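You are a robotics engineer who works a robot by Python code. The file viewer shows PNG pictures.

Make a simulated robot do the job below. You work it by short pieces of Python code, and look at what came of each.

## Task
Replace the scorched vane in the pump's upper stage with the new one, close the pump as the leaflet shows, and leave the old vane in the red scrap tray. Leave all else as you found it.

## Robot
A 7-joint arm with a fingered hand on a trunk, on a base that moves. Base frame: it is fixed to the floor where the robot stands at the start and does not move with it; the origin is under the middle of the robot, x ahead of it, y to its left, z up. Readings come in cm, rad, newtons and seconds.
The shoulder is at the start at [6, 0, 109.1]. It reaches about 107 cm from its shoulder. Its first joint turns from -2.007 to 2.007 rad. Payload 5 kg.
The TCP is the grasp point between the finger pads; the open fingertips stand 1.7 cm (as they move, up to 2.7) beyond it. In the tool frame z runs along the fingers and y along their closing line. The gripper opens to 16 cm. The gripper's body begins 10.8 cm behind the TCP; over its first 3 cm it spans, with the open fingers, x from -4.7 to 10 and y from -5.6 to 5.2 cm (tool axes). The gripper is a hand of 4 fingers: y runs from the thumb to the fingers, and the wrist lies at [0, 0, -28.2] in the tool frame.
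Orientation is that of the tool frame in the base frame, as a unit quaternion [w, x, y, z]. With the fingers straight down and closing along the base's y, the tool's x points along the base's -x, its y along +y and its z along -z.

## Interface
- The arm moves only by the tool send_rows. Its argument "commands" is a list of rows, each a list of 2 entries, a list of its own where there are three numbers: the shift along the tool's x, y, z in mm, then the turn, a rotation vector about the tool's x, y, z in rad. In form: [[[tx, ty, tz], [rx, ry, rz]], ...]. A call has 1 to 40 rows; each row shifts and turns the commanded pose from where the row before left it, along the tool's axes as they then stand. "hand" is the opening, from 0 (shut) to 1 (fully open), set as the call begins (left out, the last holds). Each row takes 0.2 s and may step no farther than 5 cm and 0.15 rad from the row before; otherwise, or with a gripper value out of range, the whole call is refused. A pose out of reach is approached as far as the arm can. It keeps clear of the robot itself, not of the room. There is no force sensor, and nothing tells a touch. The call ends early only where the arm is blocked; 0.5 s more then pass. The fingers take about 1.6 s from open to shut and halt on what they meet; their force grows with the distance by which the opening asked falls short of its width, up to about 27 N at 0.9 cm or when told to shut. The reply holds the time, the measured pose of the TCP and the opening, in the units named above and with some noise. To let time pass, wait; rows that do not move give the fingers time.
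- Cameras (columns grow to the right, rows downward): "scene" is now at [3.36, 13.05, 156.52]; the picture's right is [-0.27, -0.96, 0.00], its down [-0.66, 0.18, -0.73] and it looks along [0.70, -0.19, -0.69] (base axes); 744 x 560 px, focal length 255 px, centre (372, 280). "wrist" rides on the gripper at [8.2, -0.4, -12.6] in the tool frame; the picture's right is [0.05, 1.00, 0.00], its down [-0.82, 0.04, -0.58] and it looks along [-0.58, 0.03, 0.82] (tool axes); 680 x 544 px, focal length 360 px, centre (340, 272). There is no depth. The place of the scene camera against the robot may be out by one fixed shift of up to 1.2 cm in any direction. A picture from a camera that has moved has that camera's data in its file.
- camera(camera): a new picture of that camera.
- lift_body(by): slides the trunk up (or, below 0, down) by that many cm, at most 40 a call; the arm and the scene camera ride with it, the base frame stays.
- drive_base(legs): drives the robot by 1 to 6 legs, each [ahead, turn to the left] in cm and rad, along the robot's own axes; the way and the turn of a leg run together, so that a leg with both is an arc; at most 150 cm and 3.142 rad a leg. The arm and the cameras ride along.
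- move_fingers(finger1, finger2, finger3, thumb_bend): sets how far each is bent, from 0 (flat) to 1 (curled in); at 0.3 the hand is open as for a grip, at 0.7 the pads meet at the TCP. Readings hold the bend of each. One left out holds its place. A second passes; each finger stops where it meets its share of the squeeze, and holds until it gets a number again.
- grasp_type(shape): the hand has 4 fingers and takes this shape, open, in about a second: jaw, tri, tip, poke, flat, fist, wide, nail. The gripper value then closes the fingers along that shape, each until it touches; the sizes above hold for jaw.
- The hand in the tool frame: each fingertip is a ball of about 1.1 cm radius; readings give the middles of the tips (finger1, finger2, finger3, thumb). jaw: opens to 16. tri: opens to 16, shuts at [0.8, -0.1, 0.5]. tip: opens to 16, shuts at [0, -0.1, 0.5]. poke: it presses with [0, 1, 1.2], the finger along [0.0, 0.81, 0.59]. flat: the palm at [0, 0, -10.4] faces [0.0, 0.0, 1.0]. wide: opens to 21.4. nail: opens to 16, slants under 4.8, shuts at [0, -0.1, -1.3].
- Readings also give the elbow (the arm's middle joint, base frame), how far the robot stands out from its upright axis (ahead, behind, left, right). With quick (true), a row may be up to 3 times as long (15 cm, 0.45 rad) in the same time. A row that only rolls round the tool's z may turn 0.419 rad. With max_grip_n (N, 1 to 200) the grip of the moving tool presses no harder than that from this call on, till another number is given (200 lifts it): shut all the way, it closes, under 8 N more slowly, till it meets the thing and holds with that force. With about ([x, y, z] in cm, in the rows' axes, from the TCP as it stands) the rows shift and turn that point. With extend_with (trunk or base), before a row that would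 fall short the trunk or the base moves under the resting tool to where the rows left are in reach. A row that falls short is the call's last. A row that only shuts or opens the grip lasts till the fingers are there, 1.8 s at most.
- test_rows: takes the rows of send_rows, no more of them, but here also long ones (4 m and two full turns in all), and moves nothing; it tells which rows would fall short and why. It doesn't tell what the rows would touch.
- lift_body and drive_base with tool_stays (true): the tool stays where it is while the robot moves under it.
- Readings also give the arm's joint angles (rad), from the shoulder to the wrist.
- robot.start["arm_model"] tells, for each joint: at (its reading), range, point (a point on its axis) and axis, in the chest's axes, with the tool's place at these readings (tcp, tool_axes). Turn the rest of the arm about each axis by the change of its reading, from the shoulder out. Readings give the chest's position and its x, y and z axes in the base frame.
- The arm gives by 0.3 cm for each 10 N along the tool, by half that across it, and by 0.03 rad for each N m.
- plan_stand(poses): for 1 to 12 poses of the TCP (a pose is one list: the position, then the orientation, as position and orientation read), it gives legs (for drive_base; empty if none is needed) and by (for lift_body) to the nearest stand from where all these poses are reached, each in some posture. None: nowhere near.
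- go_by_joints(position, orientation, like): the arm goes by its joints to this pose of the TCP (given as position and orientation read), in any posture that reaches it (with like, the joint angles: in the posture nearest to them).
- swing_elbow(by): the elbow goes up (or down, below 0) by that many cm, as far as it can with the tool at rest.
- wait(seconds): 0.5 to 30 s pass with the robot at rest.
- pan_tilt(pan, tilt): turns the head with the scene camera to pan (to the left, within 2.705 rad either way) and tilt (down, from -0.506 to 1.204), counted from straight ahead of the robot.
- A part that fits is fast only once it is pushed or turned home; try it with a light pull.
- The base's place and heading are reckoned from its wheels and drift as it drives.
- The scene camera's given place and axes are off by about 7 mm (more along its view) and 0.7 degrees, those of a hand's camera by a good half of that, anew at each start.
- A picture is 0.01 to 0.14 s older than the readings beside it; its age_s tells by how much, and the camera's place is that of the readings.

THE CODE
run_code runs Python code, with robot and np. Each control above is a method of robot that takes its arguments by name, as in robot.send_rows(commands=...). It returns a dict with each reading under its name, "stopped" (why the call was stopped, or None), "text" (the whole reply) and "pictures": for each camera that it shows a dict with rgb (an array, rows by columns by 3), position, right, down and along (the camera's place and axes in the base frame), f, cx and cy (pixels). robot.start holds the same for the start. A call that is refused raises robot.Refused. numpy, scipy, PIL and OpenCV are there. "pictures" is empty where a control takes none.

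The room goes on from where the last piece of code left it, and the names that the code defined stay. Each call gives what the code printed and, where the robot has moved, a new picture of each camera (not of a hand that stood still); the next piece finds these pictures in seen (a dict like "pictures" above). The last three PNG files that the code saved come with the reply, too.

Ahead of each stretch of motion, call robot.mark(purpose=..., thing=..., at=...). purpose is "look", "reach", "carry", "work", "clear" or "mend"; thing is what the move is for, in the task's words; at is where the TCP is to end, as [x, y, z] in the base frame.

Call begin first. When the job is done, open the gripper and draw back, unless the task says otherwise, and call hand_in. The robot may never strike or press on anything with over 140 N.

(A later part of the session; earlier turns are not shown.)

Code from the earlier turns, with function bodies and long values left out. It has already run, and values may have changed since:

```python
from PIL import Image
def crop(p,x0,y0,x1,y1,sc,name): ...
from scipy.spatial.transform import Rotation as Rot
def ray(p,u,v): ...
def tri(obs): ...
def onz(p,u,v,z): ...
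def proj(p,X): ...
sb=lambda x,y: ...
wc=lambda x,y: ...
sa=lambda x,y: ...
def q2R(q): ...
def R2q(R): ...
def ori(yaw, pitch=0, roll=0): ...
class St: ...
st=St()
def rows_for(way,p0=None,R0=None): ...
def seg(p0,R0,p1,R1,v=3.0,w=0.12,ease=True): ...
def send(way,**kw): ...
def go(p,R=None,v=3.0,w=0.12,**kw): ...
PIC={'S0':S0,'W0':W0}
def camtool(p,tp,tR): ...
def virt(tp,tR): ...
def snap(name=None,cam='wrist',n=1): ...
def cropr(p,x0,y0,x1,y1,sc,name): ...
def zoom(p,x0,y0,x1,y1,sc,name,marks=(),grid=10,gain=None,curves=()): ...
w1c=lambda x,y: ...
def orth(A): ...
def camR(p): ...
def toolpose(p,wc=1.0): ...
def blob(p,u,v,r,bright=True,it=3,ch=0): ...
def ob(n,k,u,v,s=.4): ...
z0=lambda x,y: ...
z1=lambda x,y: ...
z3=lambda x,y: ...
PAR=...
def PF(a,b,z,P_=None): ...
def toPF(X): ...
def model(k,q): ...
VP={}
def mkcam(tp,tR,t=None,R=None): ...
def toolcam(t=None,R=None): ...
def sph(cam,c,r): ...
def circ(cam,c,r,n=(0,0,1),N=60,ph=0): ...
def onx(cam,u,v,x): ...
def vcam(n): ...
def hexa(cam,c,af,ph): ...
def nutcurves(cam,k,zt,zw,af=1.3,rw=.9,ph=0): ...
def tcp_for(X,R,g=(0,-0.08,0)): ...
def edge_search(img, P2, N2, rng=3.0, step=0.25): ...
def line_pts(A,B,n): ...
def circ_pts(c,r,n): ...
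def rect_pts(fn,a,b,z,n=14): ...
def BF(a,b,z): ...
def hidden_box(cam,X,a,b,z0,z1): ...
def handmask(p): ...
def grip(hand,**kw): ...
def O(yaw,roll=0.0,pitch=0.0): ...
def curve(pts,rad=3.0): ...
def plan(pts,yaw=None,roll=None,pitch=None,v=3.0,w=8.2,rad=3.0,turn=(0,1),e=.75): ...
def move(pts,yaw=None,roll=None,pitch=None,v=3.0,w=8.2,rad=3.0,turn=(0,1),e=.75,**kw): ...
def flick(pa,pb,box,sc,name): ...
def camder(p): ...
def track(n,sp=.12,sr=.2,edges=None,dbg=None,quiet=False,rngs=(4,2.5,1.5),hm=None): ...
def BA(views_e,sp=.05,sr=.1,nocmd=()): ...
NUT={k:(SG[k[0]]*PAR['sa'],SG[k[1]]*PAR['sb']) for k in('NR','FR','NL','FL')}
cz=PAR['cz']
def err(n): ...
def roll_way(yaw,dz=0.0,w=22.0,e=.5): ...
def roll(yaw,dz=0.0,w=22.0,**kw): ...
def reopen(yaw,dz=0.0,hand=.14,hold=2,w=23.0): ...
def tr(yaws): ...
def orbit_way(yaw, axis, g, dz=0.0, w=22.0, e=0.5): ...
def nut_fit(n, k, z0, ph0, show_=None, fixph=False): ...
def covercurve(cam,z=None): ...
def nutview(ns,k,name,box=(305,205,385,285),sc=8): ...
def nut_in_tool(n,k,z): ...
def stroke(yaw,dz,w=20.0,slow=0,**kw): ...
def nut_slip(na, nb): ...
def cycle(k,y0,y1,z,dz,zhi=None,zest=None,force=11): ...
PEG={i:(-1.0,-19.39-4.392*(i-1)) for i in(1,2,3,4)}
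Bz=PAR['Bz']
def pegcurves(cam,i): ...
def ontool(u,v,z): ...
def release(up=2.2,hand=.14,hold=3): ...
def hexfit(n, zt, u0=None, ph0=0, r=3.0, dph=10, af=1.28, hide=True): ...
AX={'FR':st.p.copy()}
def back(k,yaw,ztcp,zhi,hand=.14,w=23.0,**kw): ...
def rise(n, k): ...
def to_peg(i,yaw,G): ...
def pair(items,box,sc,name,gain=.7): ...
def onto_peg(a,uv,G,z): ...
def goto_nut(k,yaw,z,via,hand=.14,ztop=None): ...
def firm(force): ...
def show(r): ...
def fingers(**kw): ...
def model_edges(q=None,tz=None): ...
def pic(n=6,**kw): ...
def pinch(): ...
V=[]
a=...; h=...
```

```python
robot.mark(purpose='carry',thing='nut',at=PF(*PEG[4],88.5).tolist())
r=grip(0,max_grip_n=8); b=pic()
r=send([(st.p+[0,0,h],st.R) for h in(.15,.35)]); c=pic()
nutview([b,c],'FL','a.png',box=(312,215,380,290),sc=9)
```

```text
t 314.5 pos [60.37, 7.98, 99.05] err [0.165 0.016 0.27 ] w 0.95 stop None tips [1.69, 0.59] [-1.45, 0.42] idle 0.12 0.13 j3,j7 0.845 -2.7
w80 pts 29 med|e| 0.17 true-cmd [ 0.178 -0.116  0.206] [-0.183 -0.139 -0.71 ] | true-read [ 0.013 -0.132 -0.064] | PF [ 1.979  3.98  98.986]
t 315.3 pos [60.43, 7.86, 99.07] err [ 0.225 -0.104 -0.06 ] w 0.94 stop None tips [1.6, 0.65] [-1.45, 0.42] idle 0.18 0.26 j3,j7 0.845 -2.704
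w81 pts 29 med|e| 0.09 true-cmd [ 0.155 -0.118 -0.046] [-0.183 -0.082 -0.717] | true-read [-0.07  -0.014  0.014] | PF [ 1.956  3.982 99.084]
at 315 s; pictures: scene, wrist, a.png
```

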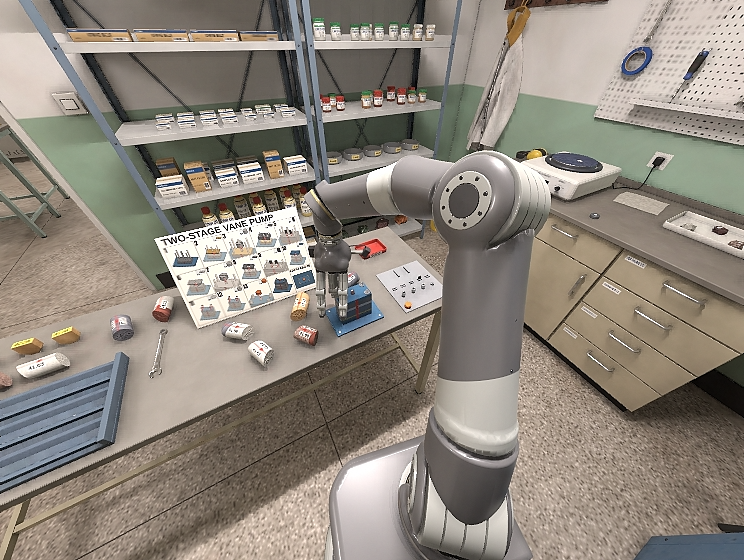

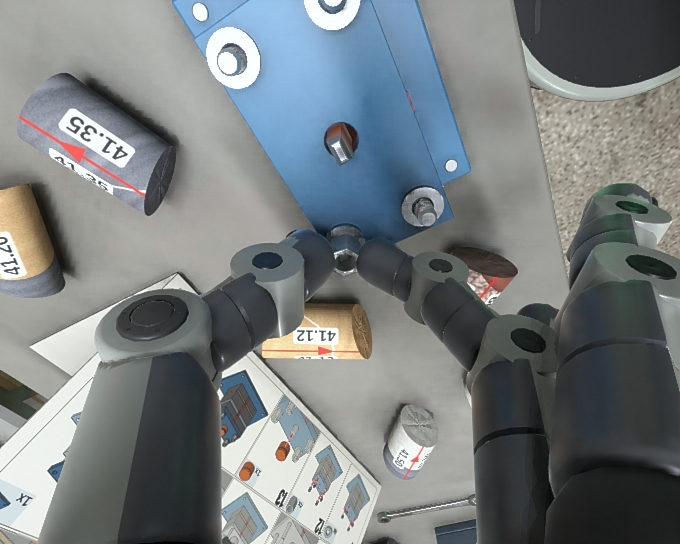

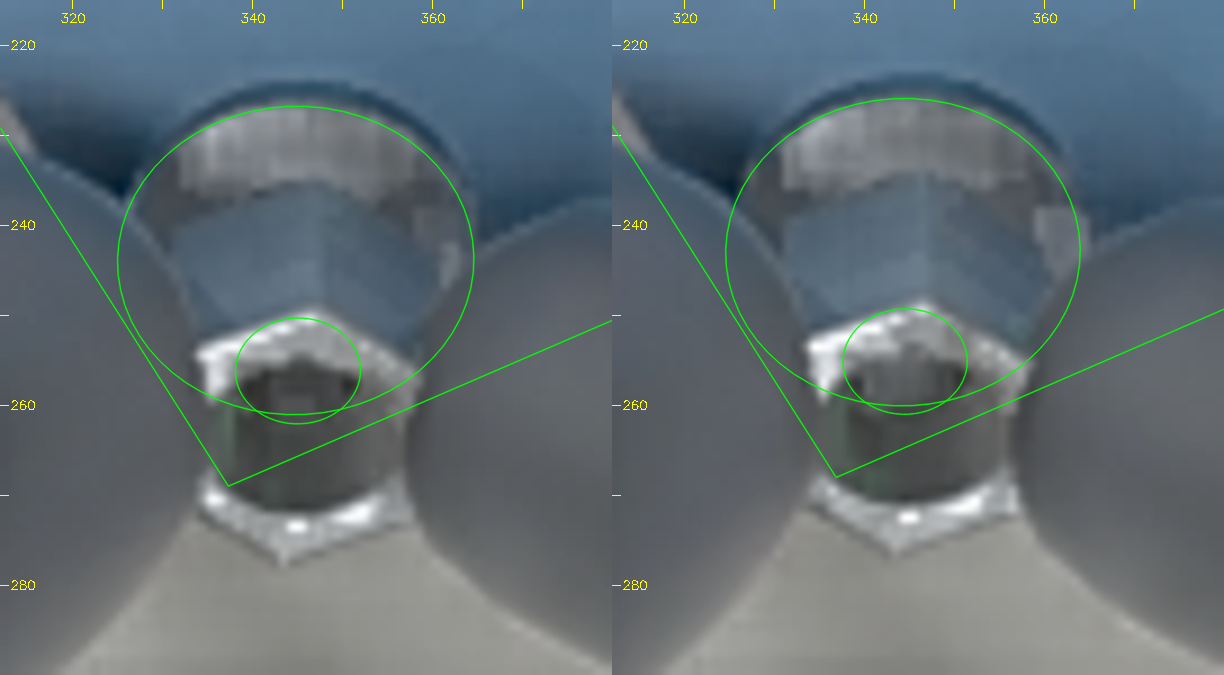

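```python
robot.mark(purpose='work',thing='nut',at=st.p.tolist())
back('FL',-240,98.66,100.1,max_grip_n=10); a=pic(); h=rise(a,'FL')
pinch(); stroke(60,.12); b=pic()
robot.mark(purpose='carry',thing='nut',at=PF(*PEG[4],88.5).tolist())
r=grip(0,max_grip_n=9); b=pic()
r=send([(st.p+[0,0,h],st.R) for h in(.15,.35,.55)]); c=pic()
nutview([a,b,c],'FL','a.png',box=(315,215,375,290),sc=8)
```

```text
t 320.7 pos [60.27, 8.06, 98.91] err [0.065 0.096 0.25 ] w 2.38 stop None tips [2.11, 0.62] [-2.39, 0.43] idle 0.02 0.05 j3,j7 -0.068 2.201
w82 pts 37 med|e| 0.30 true-cmd [0.108 0.022 0.072] [-0.114 -0.003 -0.277] | true-read [ 0.042 -0.074 -0.178] | PF [ 1.939  4.129 98.732]
   hex w82 tool xy [-0.179  0.087] angle 3.5 score 7.9
   rise of FL 0.284 stud in tool [0.006 0.063]
  fingers t 321.9 bend [0.01, 0.67, 0.03, 0.7] tips [1.69, 0.55] [-1.49, 0.51]
t 325.8 pos [60.48, 7.96, 98.9] err [ 0.275 -0.004  0.12 ] w 12.91 stop None tips [1.8, 0.59] [-1.4, 0.36] idle 0.01 0.06 j3,j7 0.878 -2.695
w83 pts 29 med|e| 0.15 true-cmd [ 0.251 -0.157  0.193] [ 0.007  0.053 -0.625] | true-read [-0.024 -0.152  0.073] | PF [ 2.042  3.925 98.973]
t 326.7 pos [60.43, 7.83, 98.97] err [ 0.225 -0.134  0.19 ] w 0.91 stop None tips [1.61, 0.56] [-1.47, 0.43] idle 0.13 0.14 j3,j7 0.878 -2.693
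w84 pts 29 med|e| 0.09 true-cmd [ 0.151 -0.119  0.23 ] [-0.023  0.085 -0.795] | true-read [-0.074  0.016  0.04 ] | PF [ 1.952  3.983 99.01 ]
t 327.7 pos [60.42, 7.82, 99.29] err [ 0.215 -0.144 -0.04 ] w 0.89 stop None tips [1.61, 0.56] [-1.48, 0.5] idle 0.27 0.2 j3,j7 0.88 -2.698
w85 pts 29 med|e| 0.12 true-cmd [ 0.129 -0.092  0.018] [-0.014  0.105 -0.813] | true-read [-0.086  0.053  0.058] | PF [ 1.936  4.014 99.348]
at 328 s; pictures: scene, wrist, a.png
```

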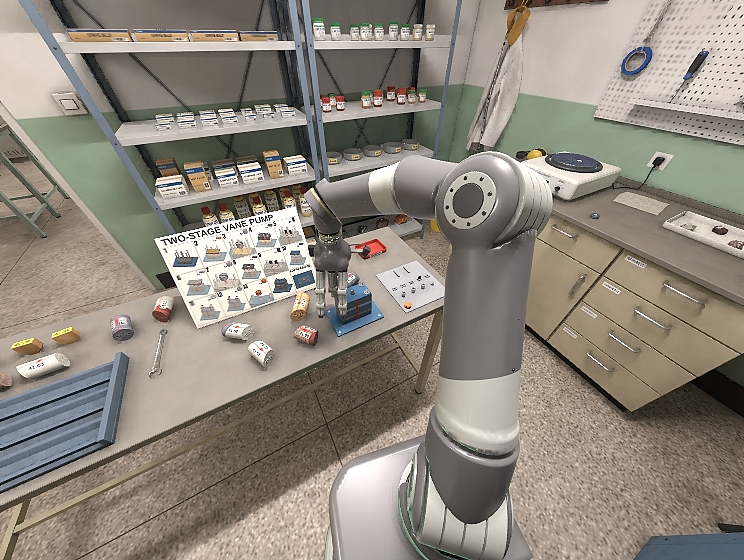

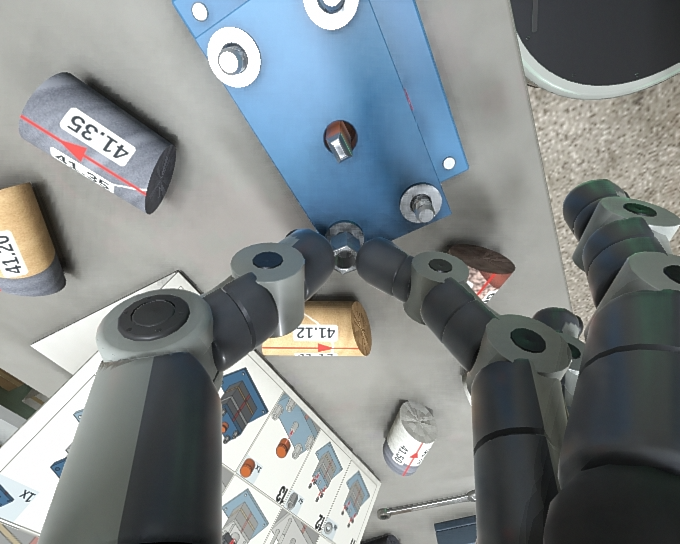

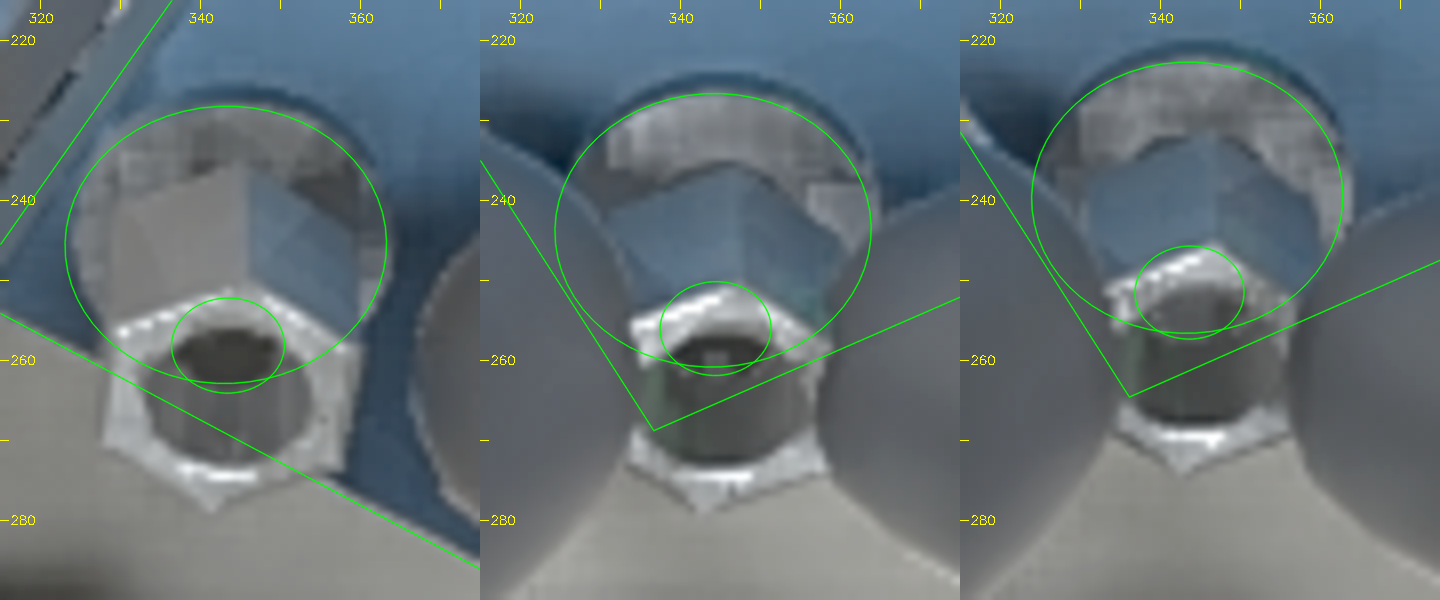

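```python
robot.mark(purpose='work',thing='nut',at=st.p.tolist())
back('FL',-240,98.66,100.1,max_grip_n=10); a=pic(); h=rise(a,'FL')
pinch(); stroke(0,.1); b=pic()
robot.mark(purpose='carry',thing='nut',at=PF(*PEG[4],88.5).tolist())
r=grip(0,max_grip_n=9); b=pic()
r=send([(st.p+[0,0,h],st.R) for h in(.15,.35,.55)]); c=pic()
nutview([a,b,c],'FL','a.png',box=(315,215,375,290),sc=8)
```

```text
t 333.2 pos [60.18, 7.95, 98.89] err [-0.025 -0.014  0.23 ] w 2.38 stop None tips [2.16, 0.62] [-2.43, 0.35] idle 0.01 0.01 j3,j7 -0.012 2.217
w86 pts 38 med|e| 0.22 true-cmd [ 0.072 -0.023  0.207] [ 0.058  0.173 -0.706] | true-read [ 0.097 -0.009 -0.023] | PF [ 1.895  4.093 98.867]
   hex w86 tool xy [-0.321  0.046] angle 5.0 score 7.8
   rise of FL 0.496 stud in tool [-0.002  0.006]
  fingers t 334.5 bend [0.0, 0.67, 0.0, 0.7] tips [1.6, 0.57] [-1.52, 0.5]
t 337.7 pos [60.17, 7.8, 98.85] err [-0.035 -0.164  0.09 ] w 12.81 stop None tips [1.8, 0.59] [-1.33, 0.36] idle 0.0 0.0 j3,j7 0.728 -1.705
w87 pts 83 med|e| 0.31 true-cmd [ 0.076 -0.299  0.17 ] [-0.226  0.181 -0.824] | true-read [ 0.11  -0.135  0.08 ] | PF [ 1.84   3.822 98.93 ]
t 338.6 pos [60.31, 7.75, 98.94] err [ 0.105 -0.214  0.18 ] w 0.97 stop None tips [1.7, 0.43] [-1.34, 0.4] idle 0.13 0.12 j3,j7 0.728 -1.702
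w88 pts 83 med|e| 0.36 true-cmd [ 0.057 -0.228  0.196] [-0.239  0.195 -0.977] | true-read [-0.048 -0.013  0.016] | PF [ 1.837  3.896 98.956]
t 339.7 pos [60.19, 7.92, 99.31] err [-0.015 -0.044  0.   ] w 0.98 stop None tips [1.74, 0.61] [-1.34, 0.4] idle 0.22 0.24 j3,j7 0.73 -1.71
w89 pts 86 med|e| 0.36 true-cmd [ 0.079 -0.009  0.162] [-0.189  0.228 -0.873] | true-read [0.094 0.036 0.162] | PF [ 1.905  4.106 99.472]
at 340 s; pictures: scene, wrist, a.png
```

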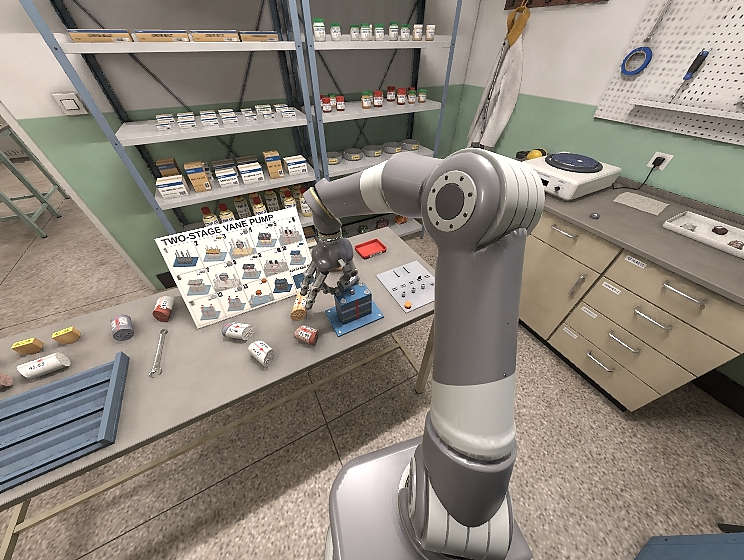

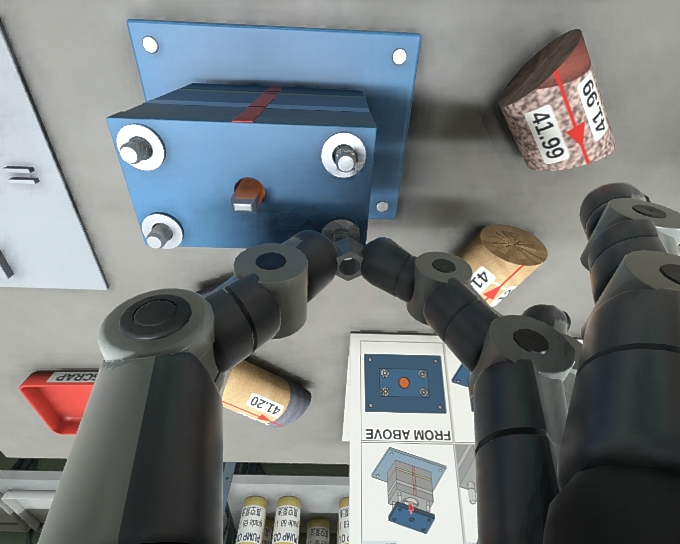

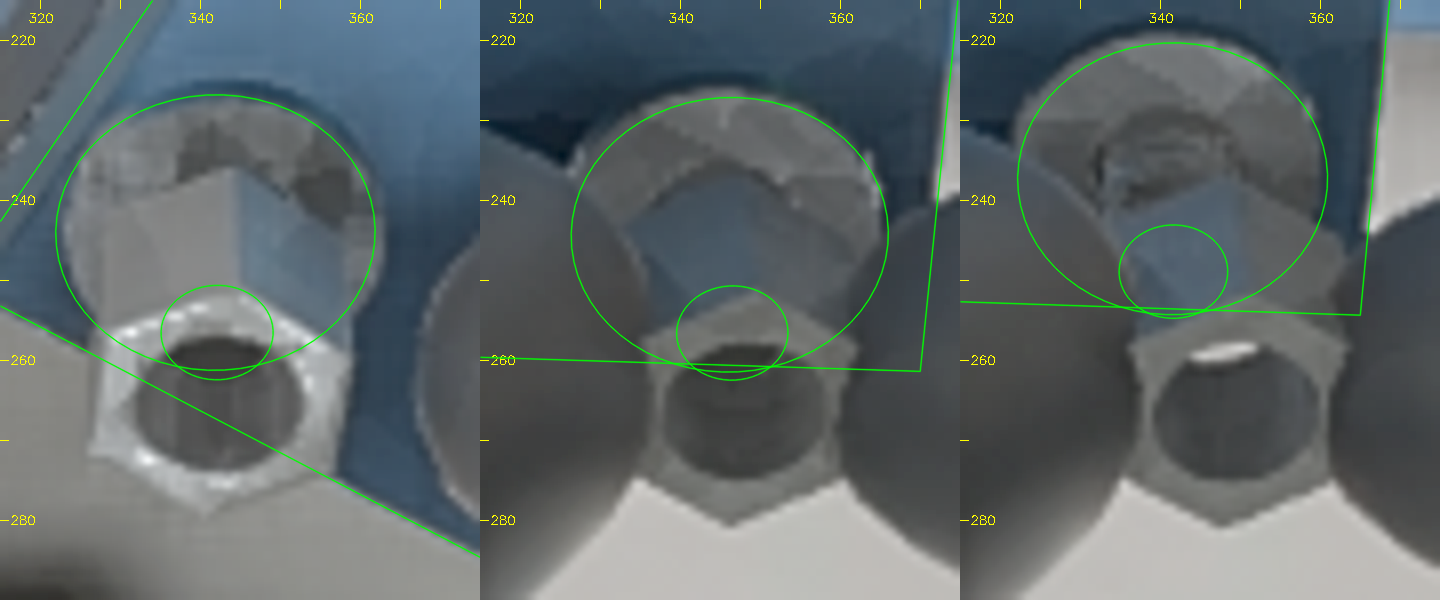

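```python
def rebase(n,kp=1.0,kr=1.0):
    tp,tR=VP[n]; st.p=st.p+kp*(tp-PIC[n]['cp']); st.R=Rot.from_rotvec(kr*(tR*PIC[n]['cR'].inv()).as_rotvec())*st.R
st.p=st.p+[.03,0,.1]; st.R=Rot.from_euler('z',-.7,degrees=True)*st.R
G=ontool(348.2,266.3,-.05); G[2]=0; print(G)
a=to_peg(4,-120,G)
```

```text
[-0.049  0.258  0.   ]
t 344.6 pos [64.92, -28.36, 90.78] err [-0.013  0.02   0.08 ] w 0.98 stop None tips [1.74, 0.61] [-1.31, 0.31] idle 0.26 0.27 j3,j7 0.241 -0.363
w90 pts 16 med|e| 0.08 true-cmd [0.042 0.071 0.059] [-0.201 -0.054  0.066] | true-read [ 0.055  0.051 -0.021] | PF [ -1.143 -32.334  90.759]
model pin top [346.308 234.007] collar top [346.084 228.272]
at 345 s; pictures: scene, wrist, a.png
```

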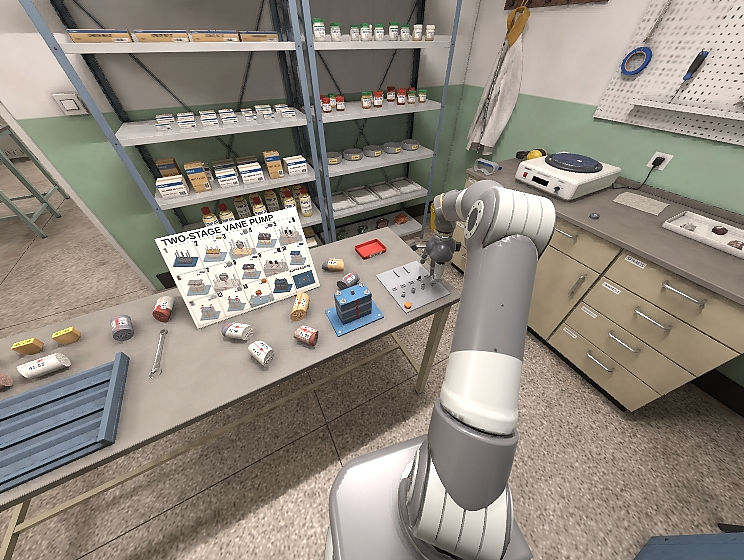

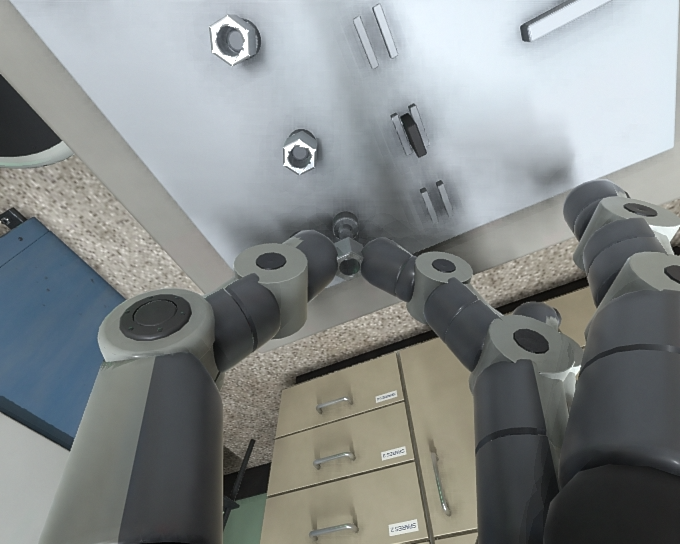

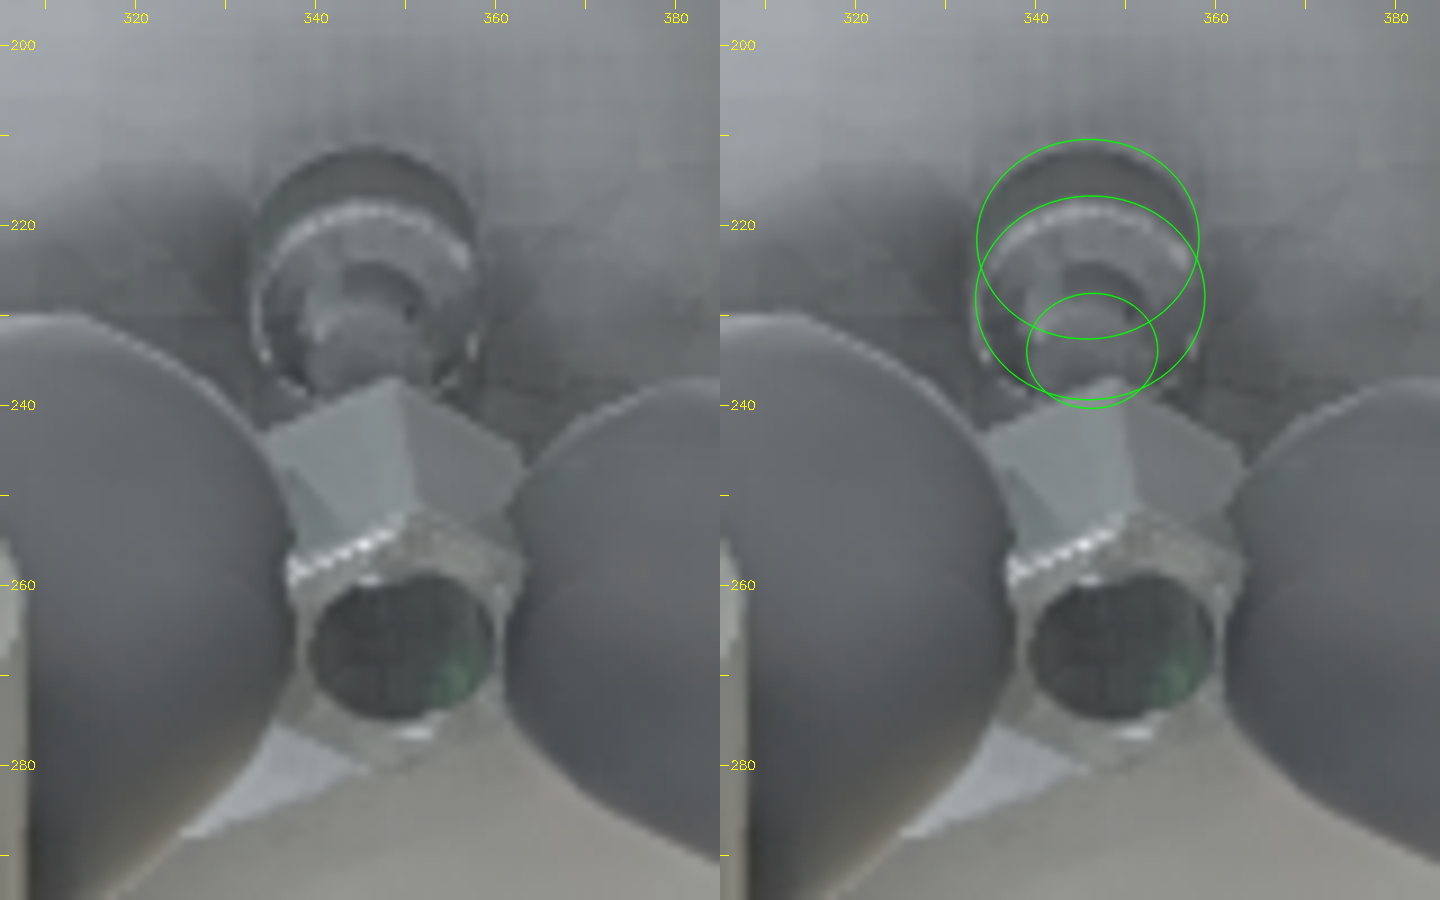

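```python
G=ontool(347.8,266.3,-.05); G[2]=0
b=onto_peg(a,(345.8,234.7),G,88.52)
zoom(PIC['w90'],370,0,630,170,5.5,'b.png')
zoom(PIC['w89'],95,70,400,265,4.6,'c.png')
```

```text
peg [-0.16   0.212  2.832] nut [-0.05   0.241  0.   ] shift [-0.062 -0.096  0.   ]
t 346.2 pos [64.88, -28.52, 88.73] err [ 0.009 -0.044  0.21 ] w 0.98 stop None tips [1.74, 0.61] [-1.31, 0.31] idle 0.26 0.27 j3,j7 0.236 -0.346
w91 pts 12 med|e| 0.11 true-cmd [0.04  0.046 0.149] [-0.174 -0.117  0.057] | true-read [ 0.031  0.09  -0.061] | PF [ -1.23  -32.439  88.669]
at 346 s; pictures: scene, wrist, a.png, b.png, c.png
```

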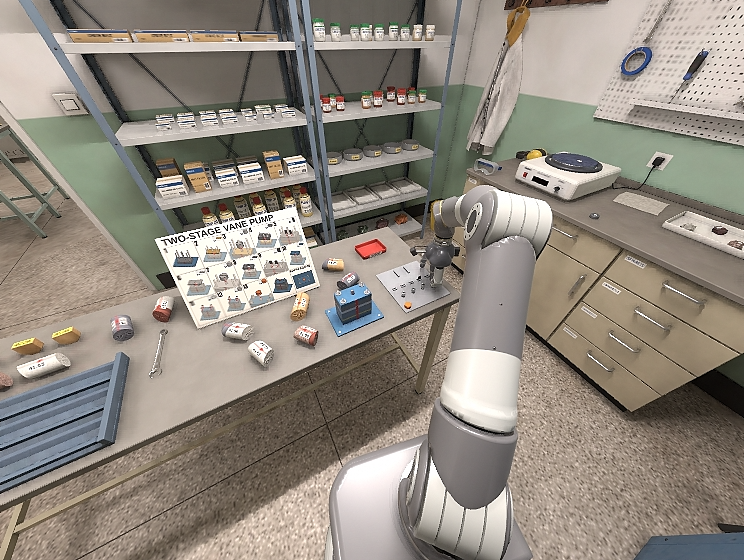

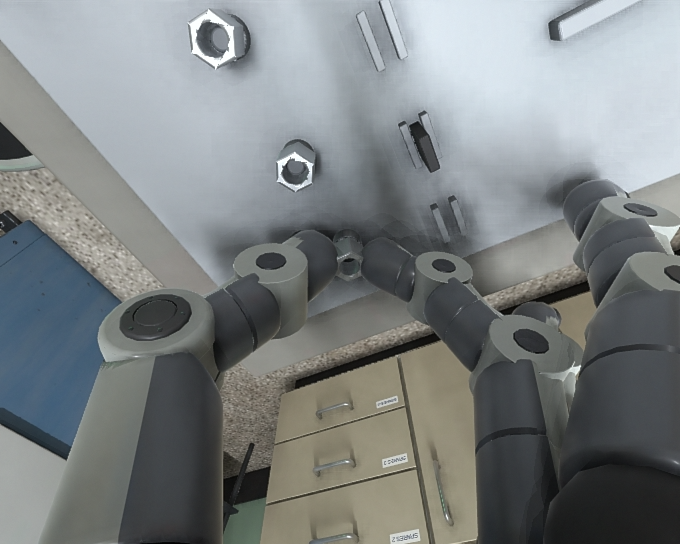

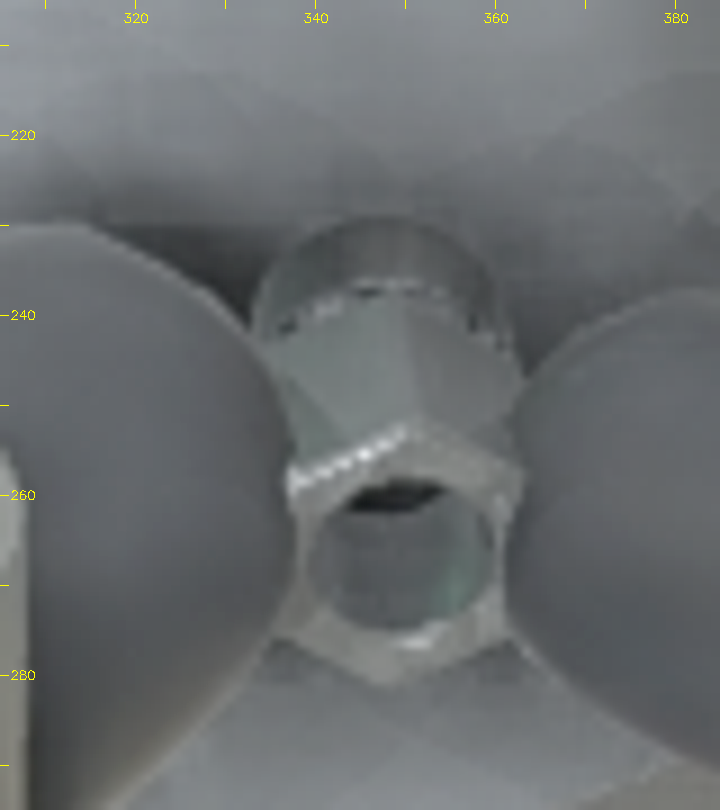

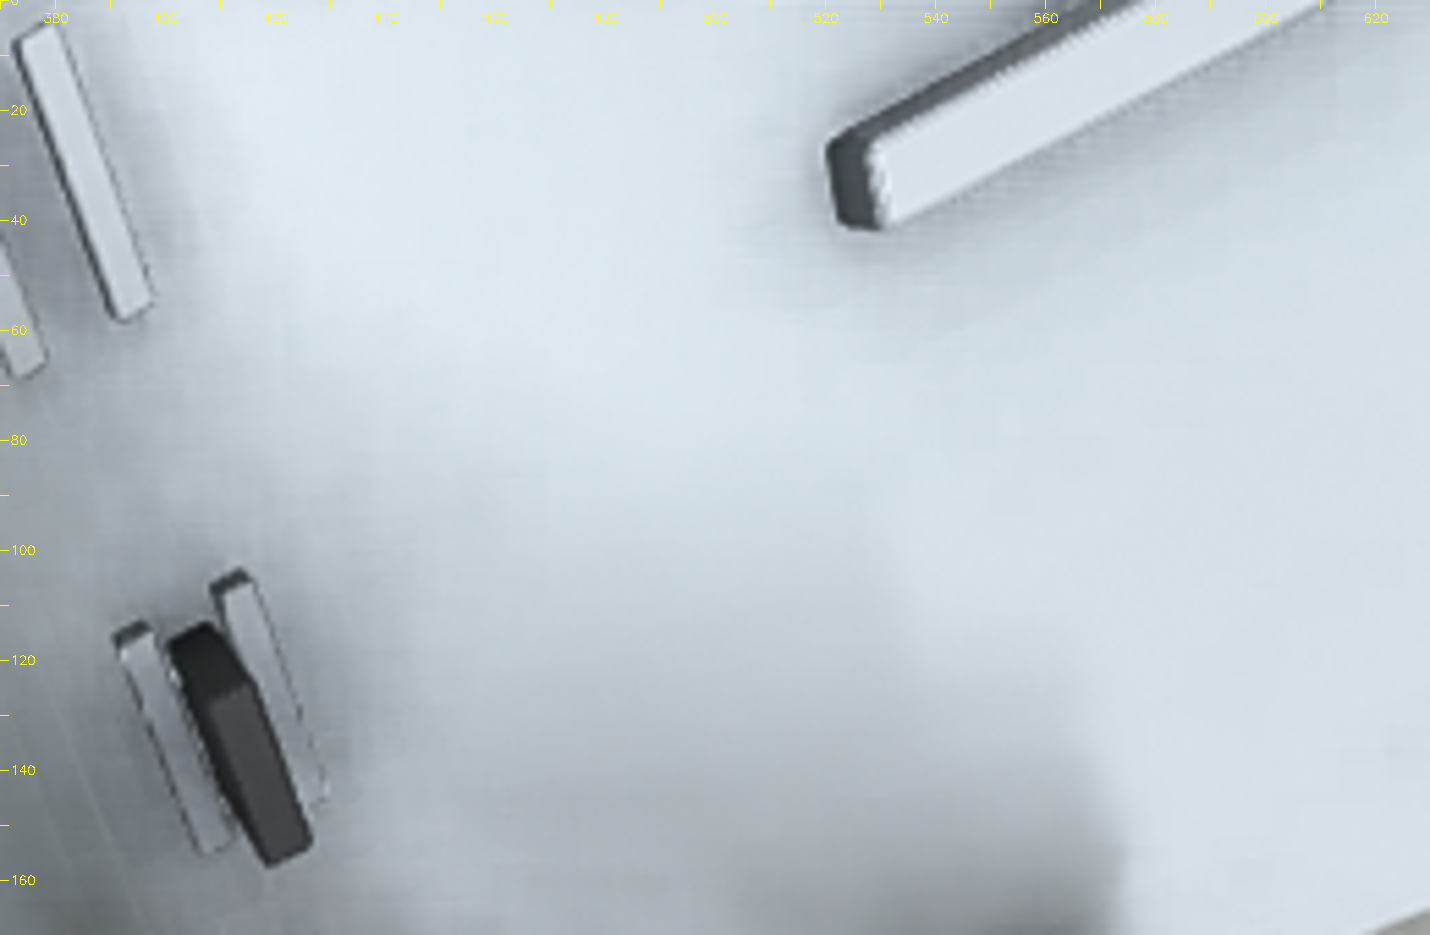

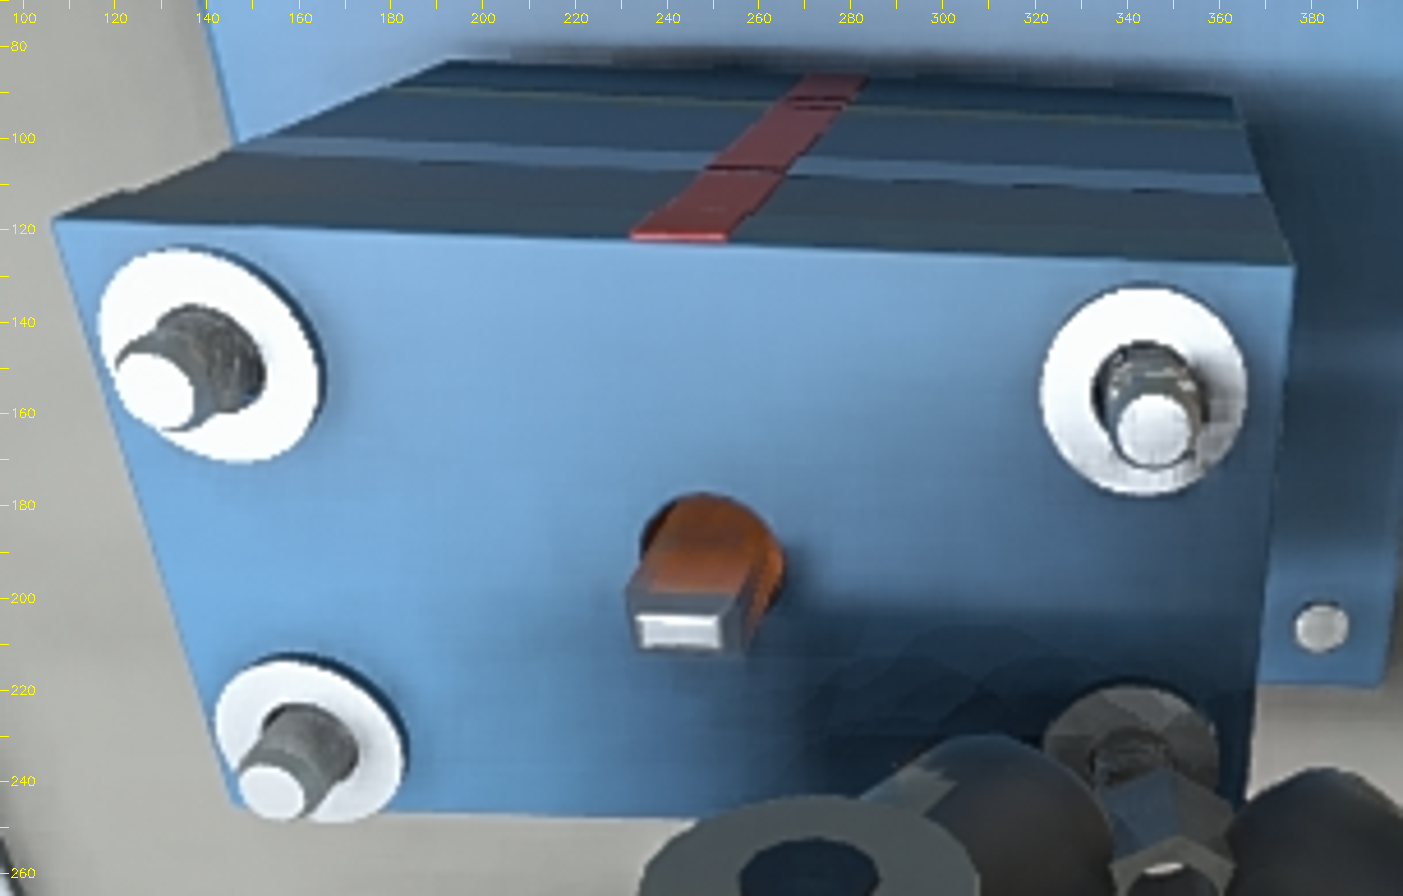

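```python
robot.mark(purpose='clear',thing='nut',at=(st.p+[0,0,2.2]).tolist())
release(); a=pic(8); zoom(PIC[a],300,190,390,280,6,'b.png',gain=.7)
def onplane(cam,u,v,X0,n):
    o,d=ray(cam,u,v); return o+d*((X0-o)@n)/(d@n)
ea=PF(1,0,0)-PF(0,0,0); eb=PF(0,1,0)-PF(0,0,0)
cam=vcam('w1'); print('layers',[toPF(onplane(cam,230+x/6,100+y/6,PF(-2.89,0,0),ea)).round(2).tolist() for x,y in((668,600),(668,555),(666,489),(664,458),(662,384),(662,368),(662,326))])
cam=vcam('w21'); 
zoom(PIC['w21'],380,145,470,240,9,'a.png',gain=.6)
print('vane top',[toPF(tri([(vcam('w90'),370+x/5.5,y/5.5),(vcam('w1'),xx/5,55+yy/5)])[0]) for (x,y),(xx,yy) in (((268,867),(45,748)),((313,846),(52,764)),((250,682),(129,765)),((209,702),(120,750)))])
ims=[zoom(PIC['w23'],20,255,130,325,6,'c.png'),zoom(PIC['w4'],390,370,460,440,6,'c.png')]
Image.fromarray(np.hstack(ims)).save('c.png')
```

```text
t 348.6 pos [64.98, -28.35, 90.76] err [0.109 0.126 0.04 ] w 2.32 stop None tips [2.19, 0.57] [-2.46, 0.45] idle 0.01 0.04 j3,j7 0.236 -0.368
w92 pts 21 med|e| 0.10 true-cmd [0.099 0.041 0.108] [-0.19  -0.089  0.086] | true-read [-0.009 -0.085  0.068] | PF [ -1.173 -32.456  90.828]
layers [[-2.89, 0.01, 97.04], [-2.89, 0.01, 95.76], [-2.89, -0.01, 93.68], [-2.89, -0.04, 92.6], [-2.89, -0.07, 89.7], [-2.89, -0.07, 89.01], [-2.89, -0.07, 87.06]]
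vane top [array([  3.34 , -30.363,  88.63 ]), array([  3.677, -30.379,  88.618]), array([  3.686, -29.144,  88.424]), array([  3.368, -29.132,  88.471])]
at 349 s; pictures: scene, wrist, b.png, a.png, c.png
```

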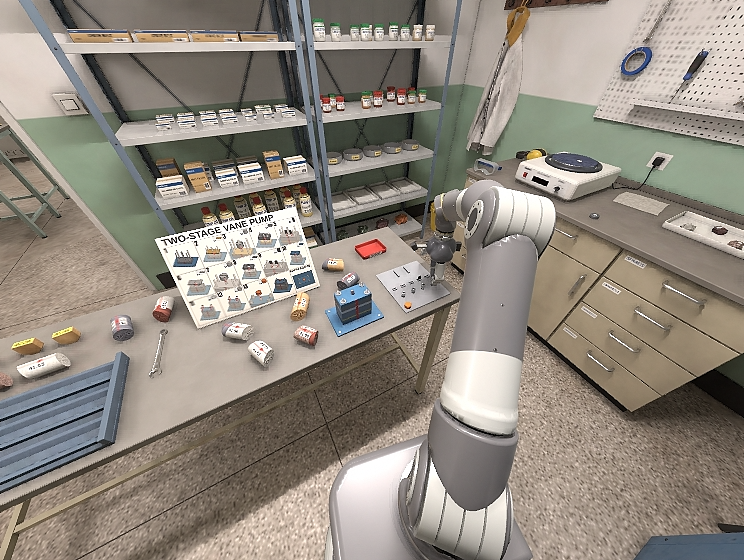

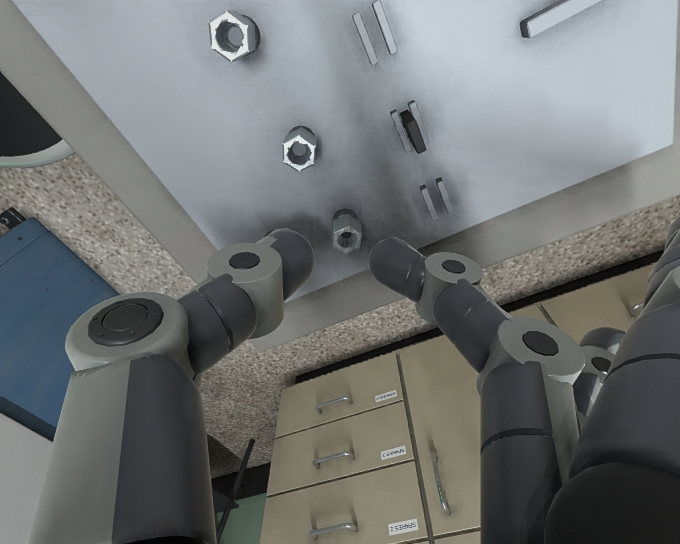

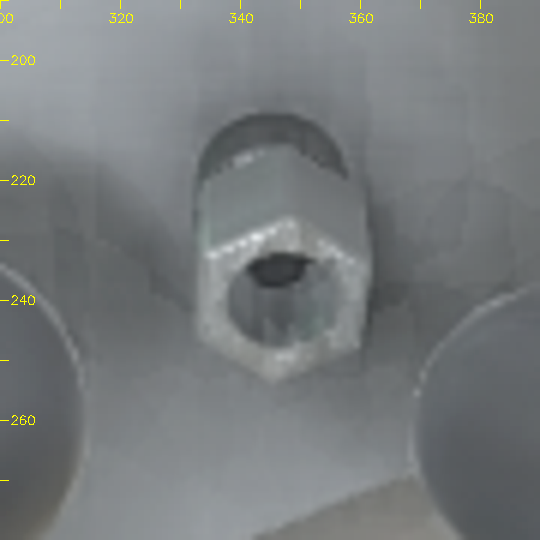

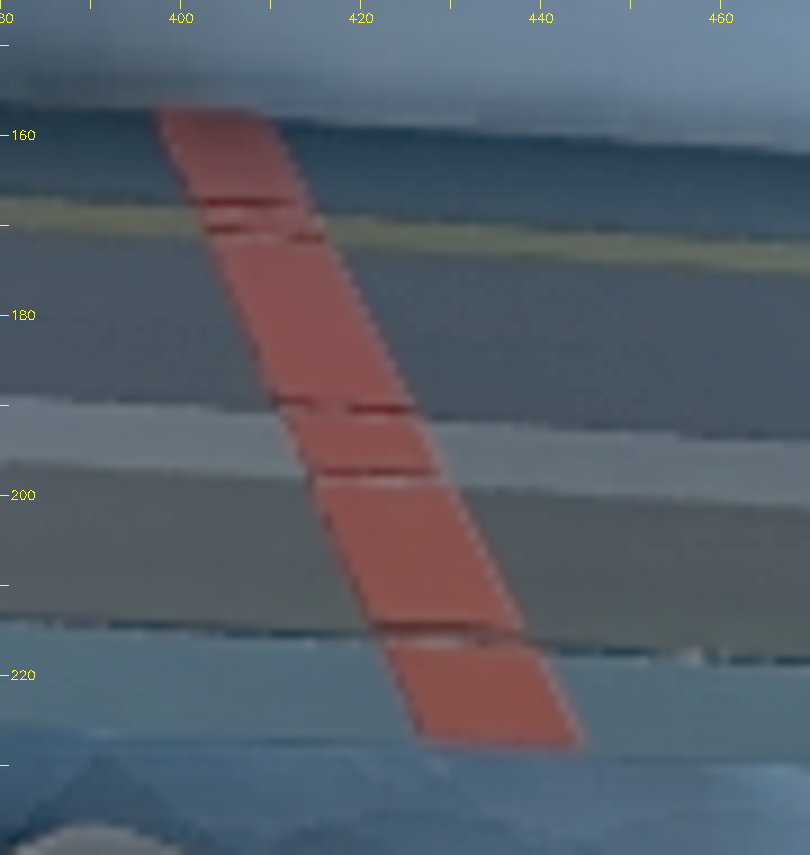

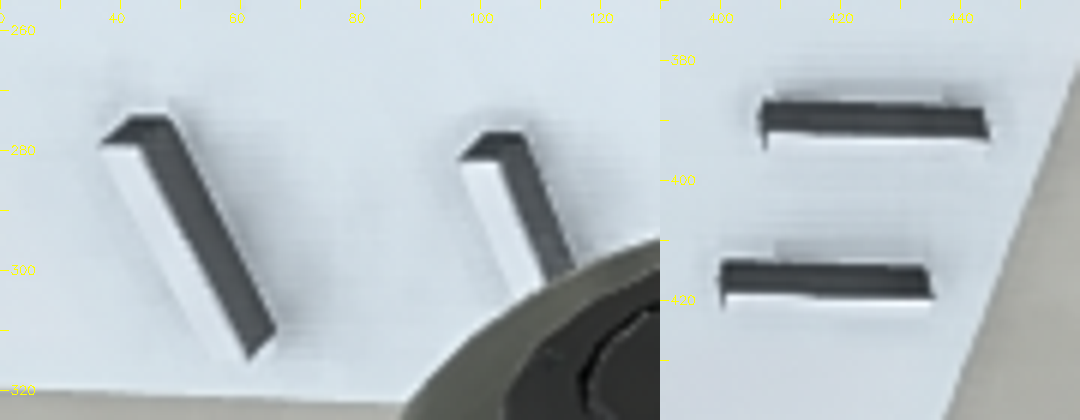

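```python
cam=vcam('w23')
for x,y in((128,114),(172,116),(277,330),(482,131),(523,133)): print('rail foot',toPF(onz(cam,20+x/6,255+y/6,Bz)))
X=onz(cam,20+172/6,255+116/6,Bz); print('top',toPF(onplane(cam,20+139/6,255+146/6,X,ea)))
cam=vcam('w4')
for x,y in((762,102),(985,108),(721,262),(929,267)): 
    X=onz(cam,390+(x-660)/6,370+y/6,Bz); print('rail foot',toPF(X))
print('top',toPF(onplane(cam,390+(935-660)/6,370+297/6,X,eb)))
cam=vcam('w89')
print('cover corners',[toPF(onz(cam,95+x/4.6,70+y/4.6,cz)) for x,y in((52,218),(1295,266),(230,801))])
print('stud tops',[toPF(onz(cam,95+x/4.6,70+y/4.6,PAR['sz'])) for x,y in((155,391),(1154,429),(271,791))])
print('washers',[toPF(onz(cam,95+x/4.6,70+y/4.6,cz+.25)) for x,y in((209,356),(1143,390),(309,741))])
print('shaft top',[toPF(onz(cam,95+678/4.6,70+631/4.6,z)) for z in(98.1,98.3,98.5)])
```

```text
rail foot [  8.548 -28.774  86.647]
rail foot [  8.551 -28.179  86.647]
rail foot [ 12.498 -28.219  86.647]
rail foot [  8.585 -23.963  86.647]
rail foot [  8.59  -23.402  86.647]
top [  8.551 -28.167  87.352]
rail foot [  8.534 -23.509  86.647]
rail foot [ 12.537 -23.455  86.647]
rail foot [  8.525 -28.303  86.647]
rail foot [ 12.52  -28.242  86.647]
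top [ 12.497 -28.242  87.28 ]
cover corners [array([-2.942, -5.252, 97.008]), array([-2.973,  5.27 , 97.008]), array([ 2.741, -5.269, 97.008])]
stud tops [array([-1.913, -4.095, 98.263]), array([-1.924,  4.093, 98.263]), array([ 1.854, -4.1  , 98.263])]
washers [array([-1.913, -4.109, 97.258]), array([-1.942,  4.01 , 97.258]), array([ 1.86 , -4.148, 97.258])]
shaft top [array([ 0.13 , -0.104, 98.1  ]), array([ 0.037, -0.05 , 98.3  ]), array([-0.056,  0.005, 98.5  ])]
at 349 s; pictures: none, as the robot has not moved
```

```python
rebase('w92',.8,0)
robot.mark(purpose='reach',thing='pump cover',at=PF(-.09,0,97.1).tolist())
r=move([st.p+[0,0,7],PF(-1,-24,102.5)],yaw=-108,v=3.5)
r=robot.grasp_type(shape='jaw'); st.last=r
Rg=O(-90,1.5)
tg=PF(-.09,0,97.1)-Rg.apply([0,-.08,.5])+[0,0,.5]
r=move([PF(-.1,-4,103.5),tg+[0,0,5.0],tg+[0,0,3.2]],yaw=-90,roll=1.5,hand=7.4/16,v=3.5)
a=pic(10); print(r['fingertips'])
def studcurves(cam): return [circ(cam,PF(*NUT[k],PAR['sz']),.3) for k in NUT]
cam=vcam(a); zoom(PIC[a],230,70,460,340,5,'a.png',curves=studcurves(cam)+[covercurve(cam)])
```

```text
t 350.5 pos [63.3, -20.07, 102.56] err [-0.06   0.061  0.06 ] w 2.32 stop None tips [2.19, 0.57] [-2.46, 0.45] idle 0.01 0.04 j3,j7 0.286 -0.538
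t 353.9 pos [59.17, 3.62, 101.43] err [-0.094  0.084  0.128] w 7.45 stop None tips [4.8, 0.59] [-5.15, 0.37] idle 0.52 0.52 j3,j7 0.466 -0.358
w93 pts 127 med|e| 0.17 true-cmd [0.046 0.09  0.176] [0.129 0.172 0.193] | true-read [0.14  0.006 0.048] | PF [  0.041   0.078 101.478]
[[2.99, 4.68, 0.55], [0.1, 4.8, 0.59], [-3.02, 4.72, 0.58], [0.02, -5.15, 0.37]]
at 354 s; pictures: scene, wrist, a.png
```

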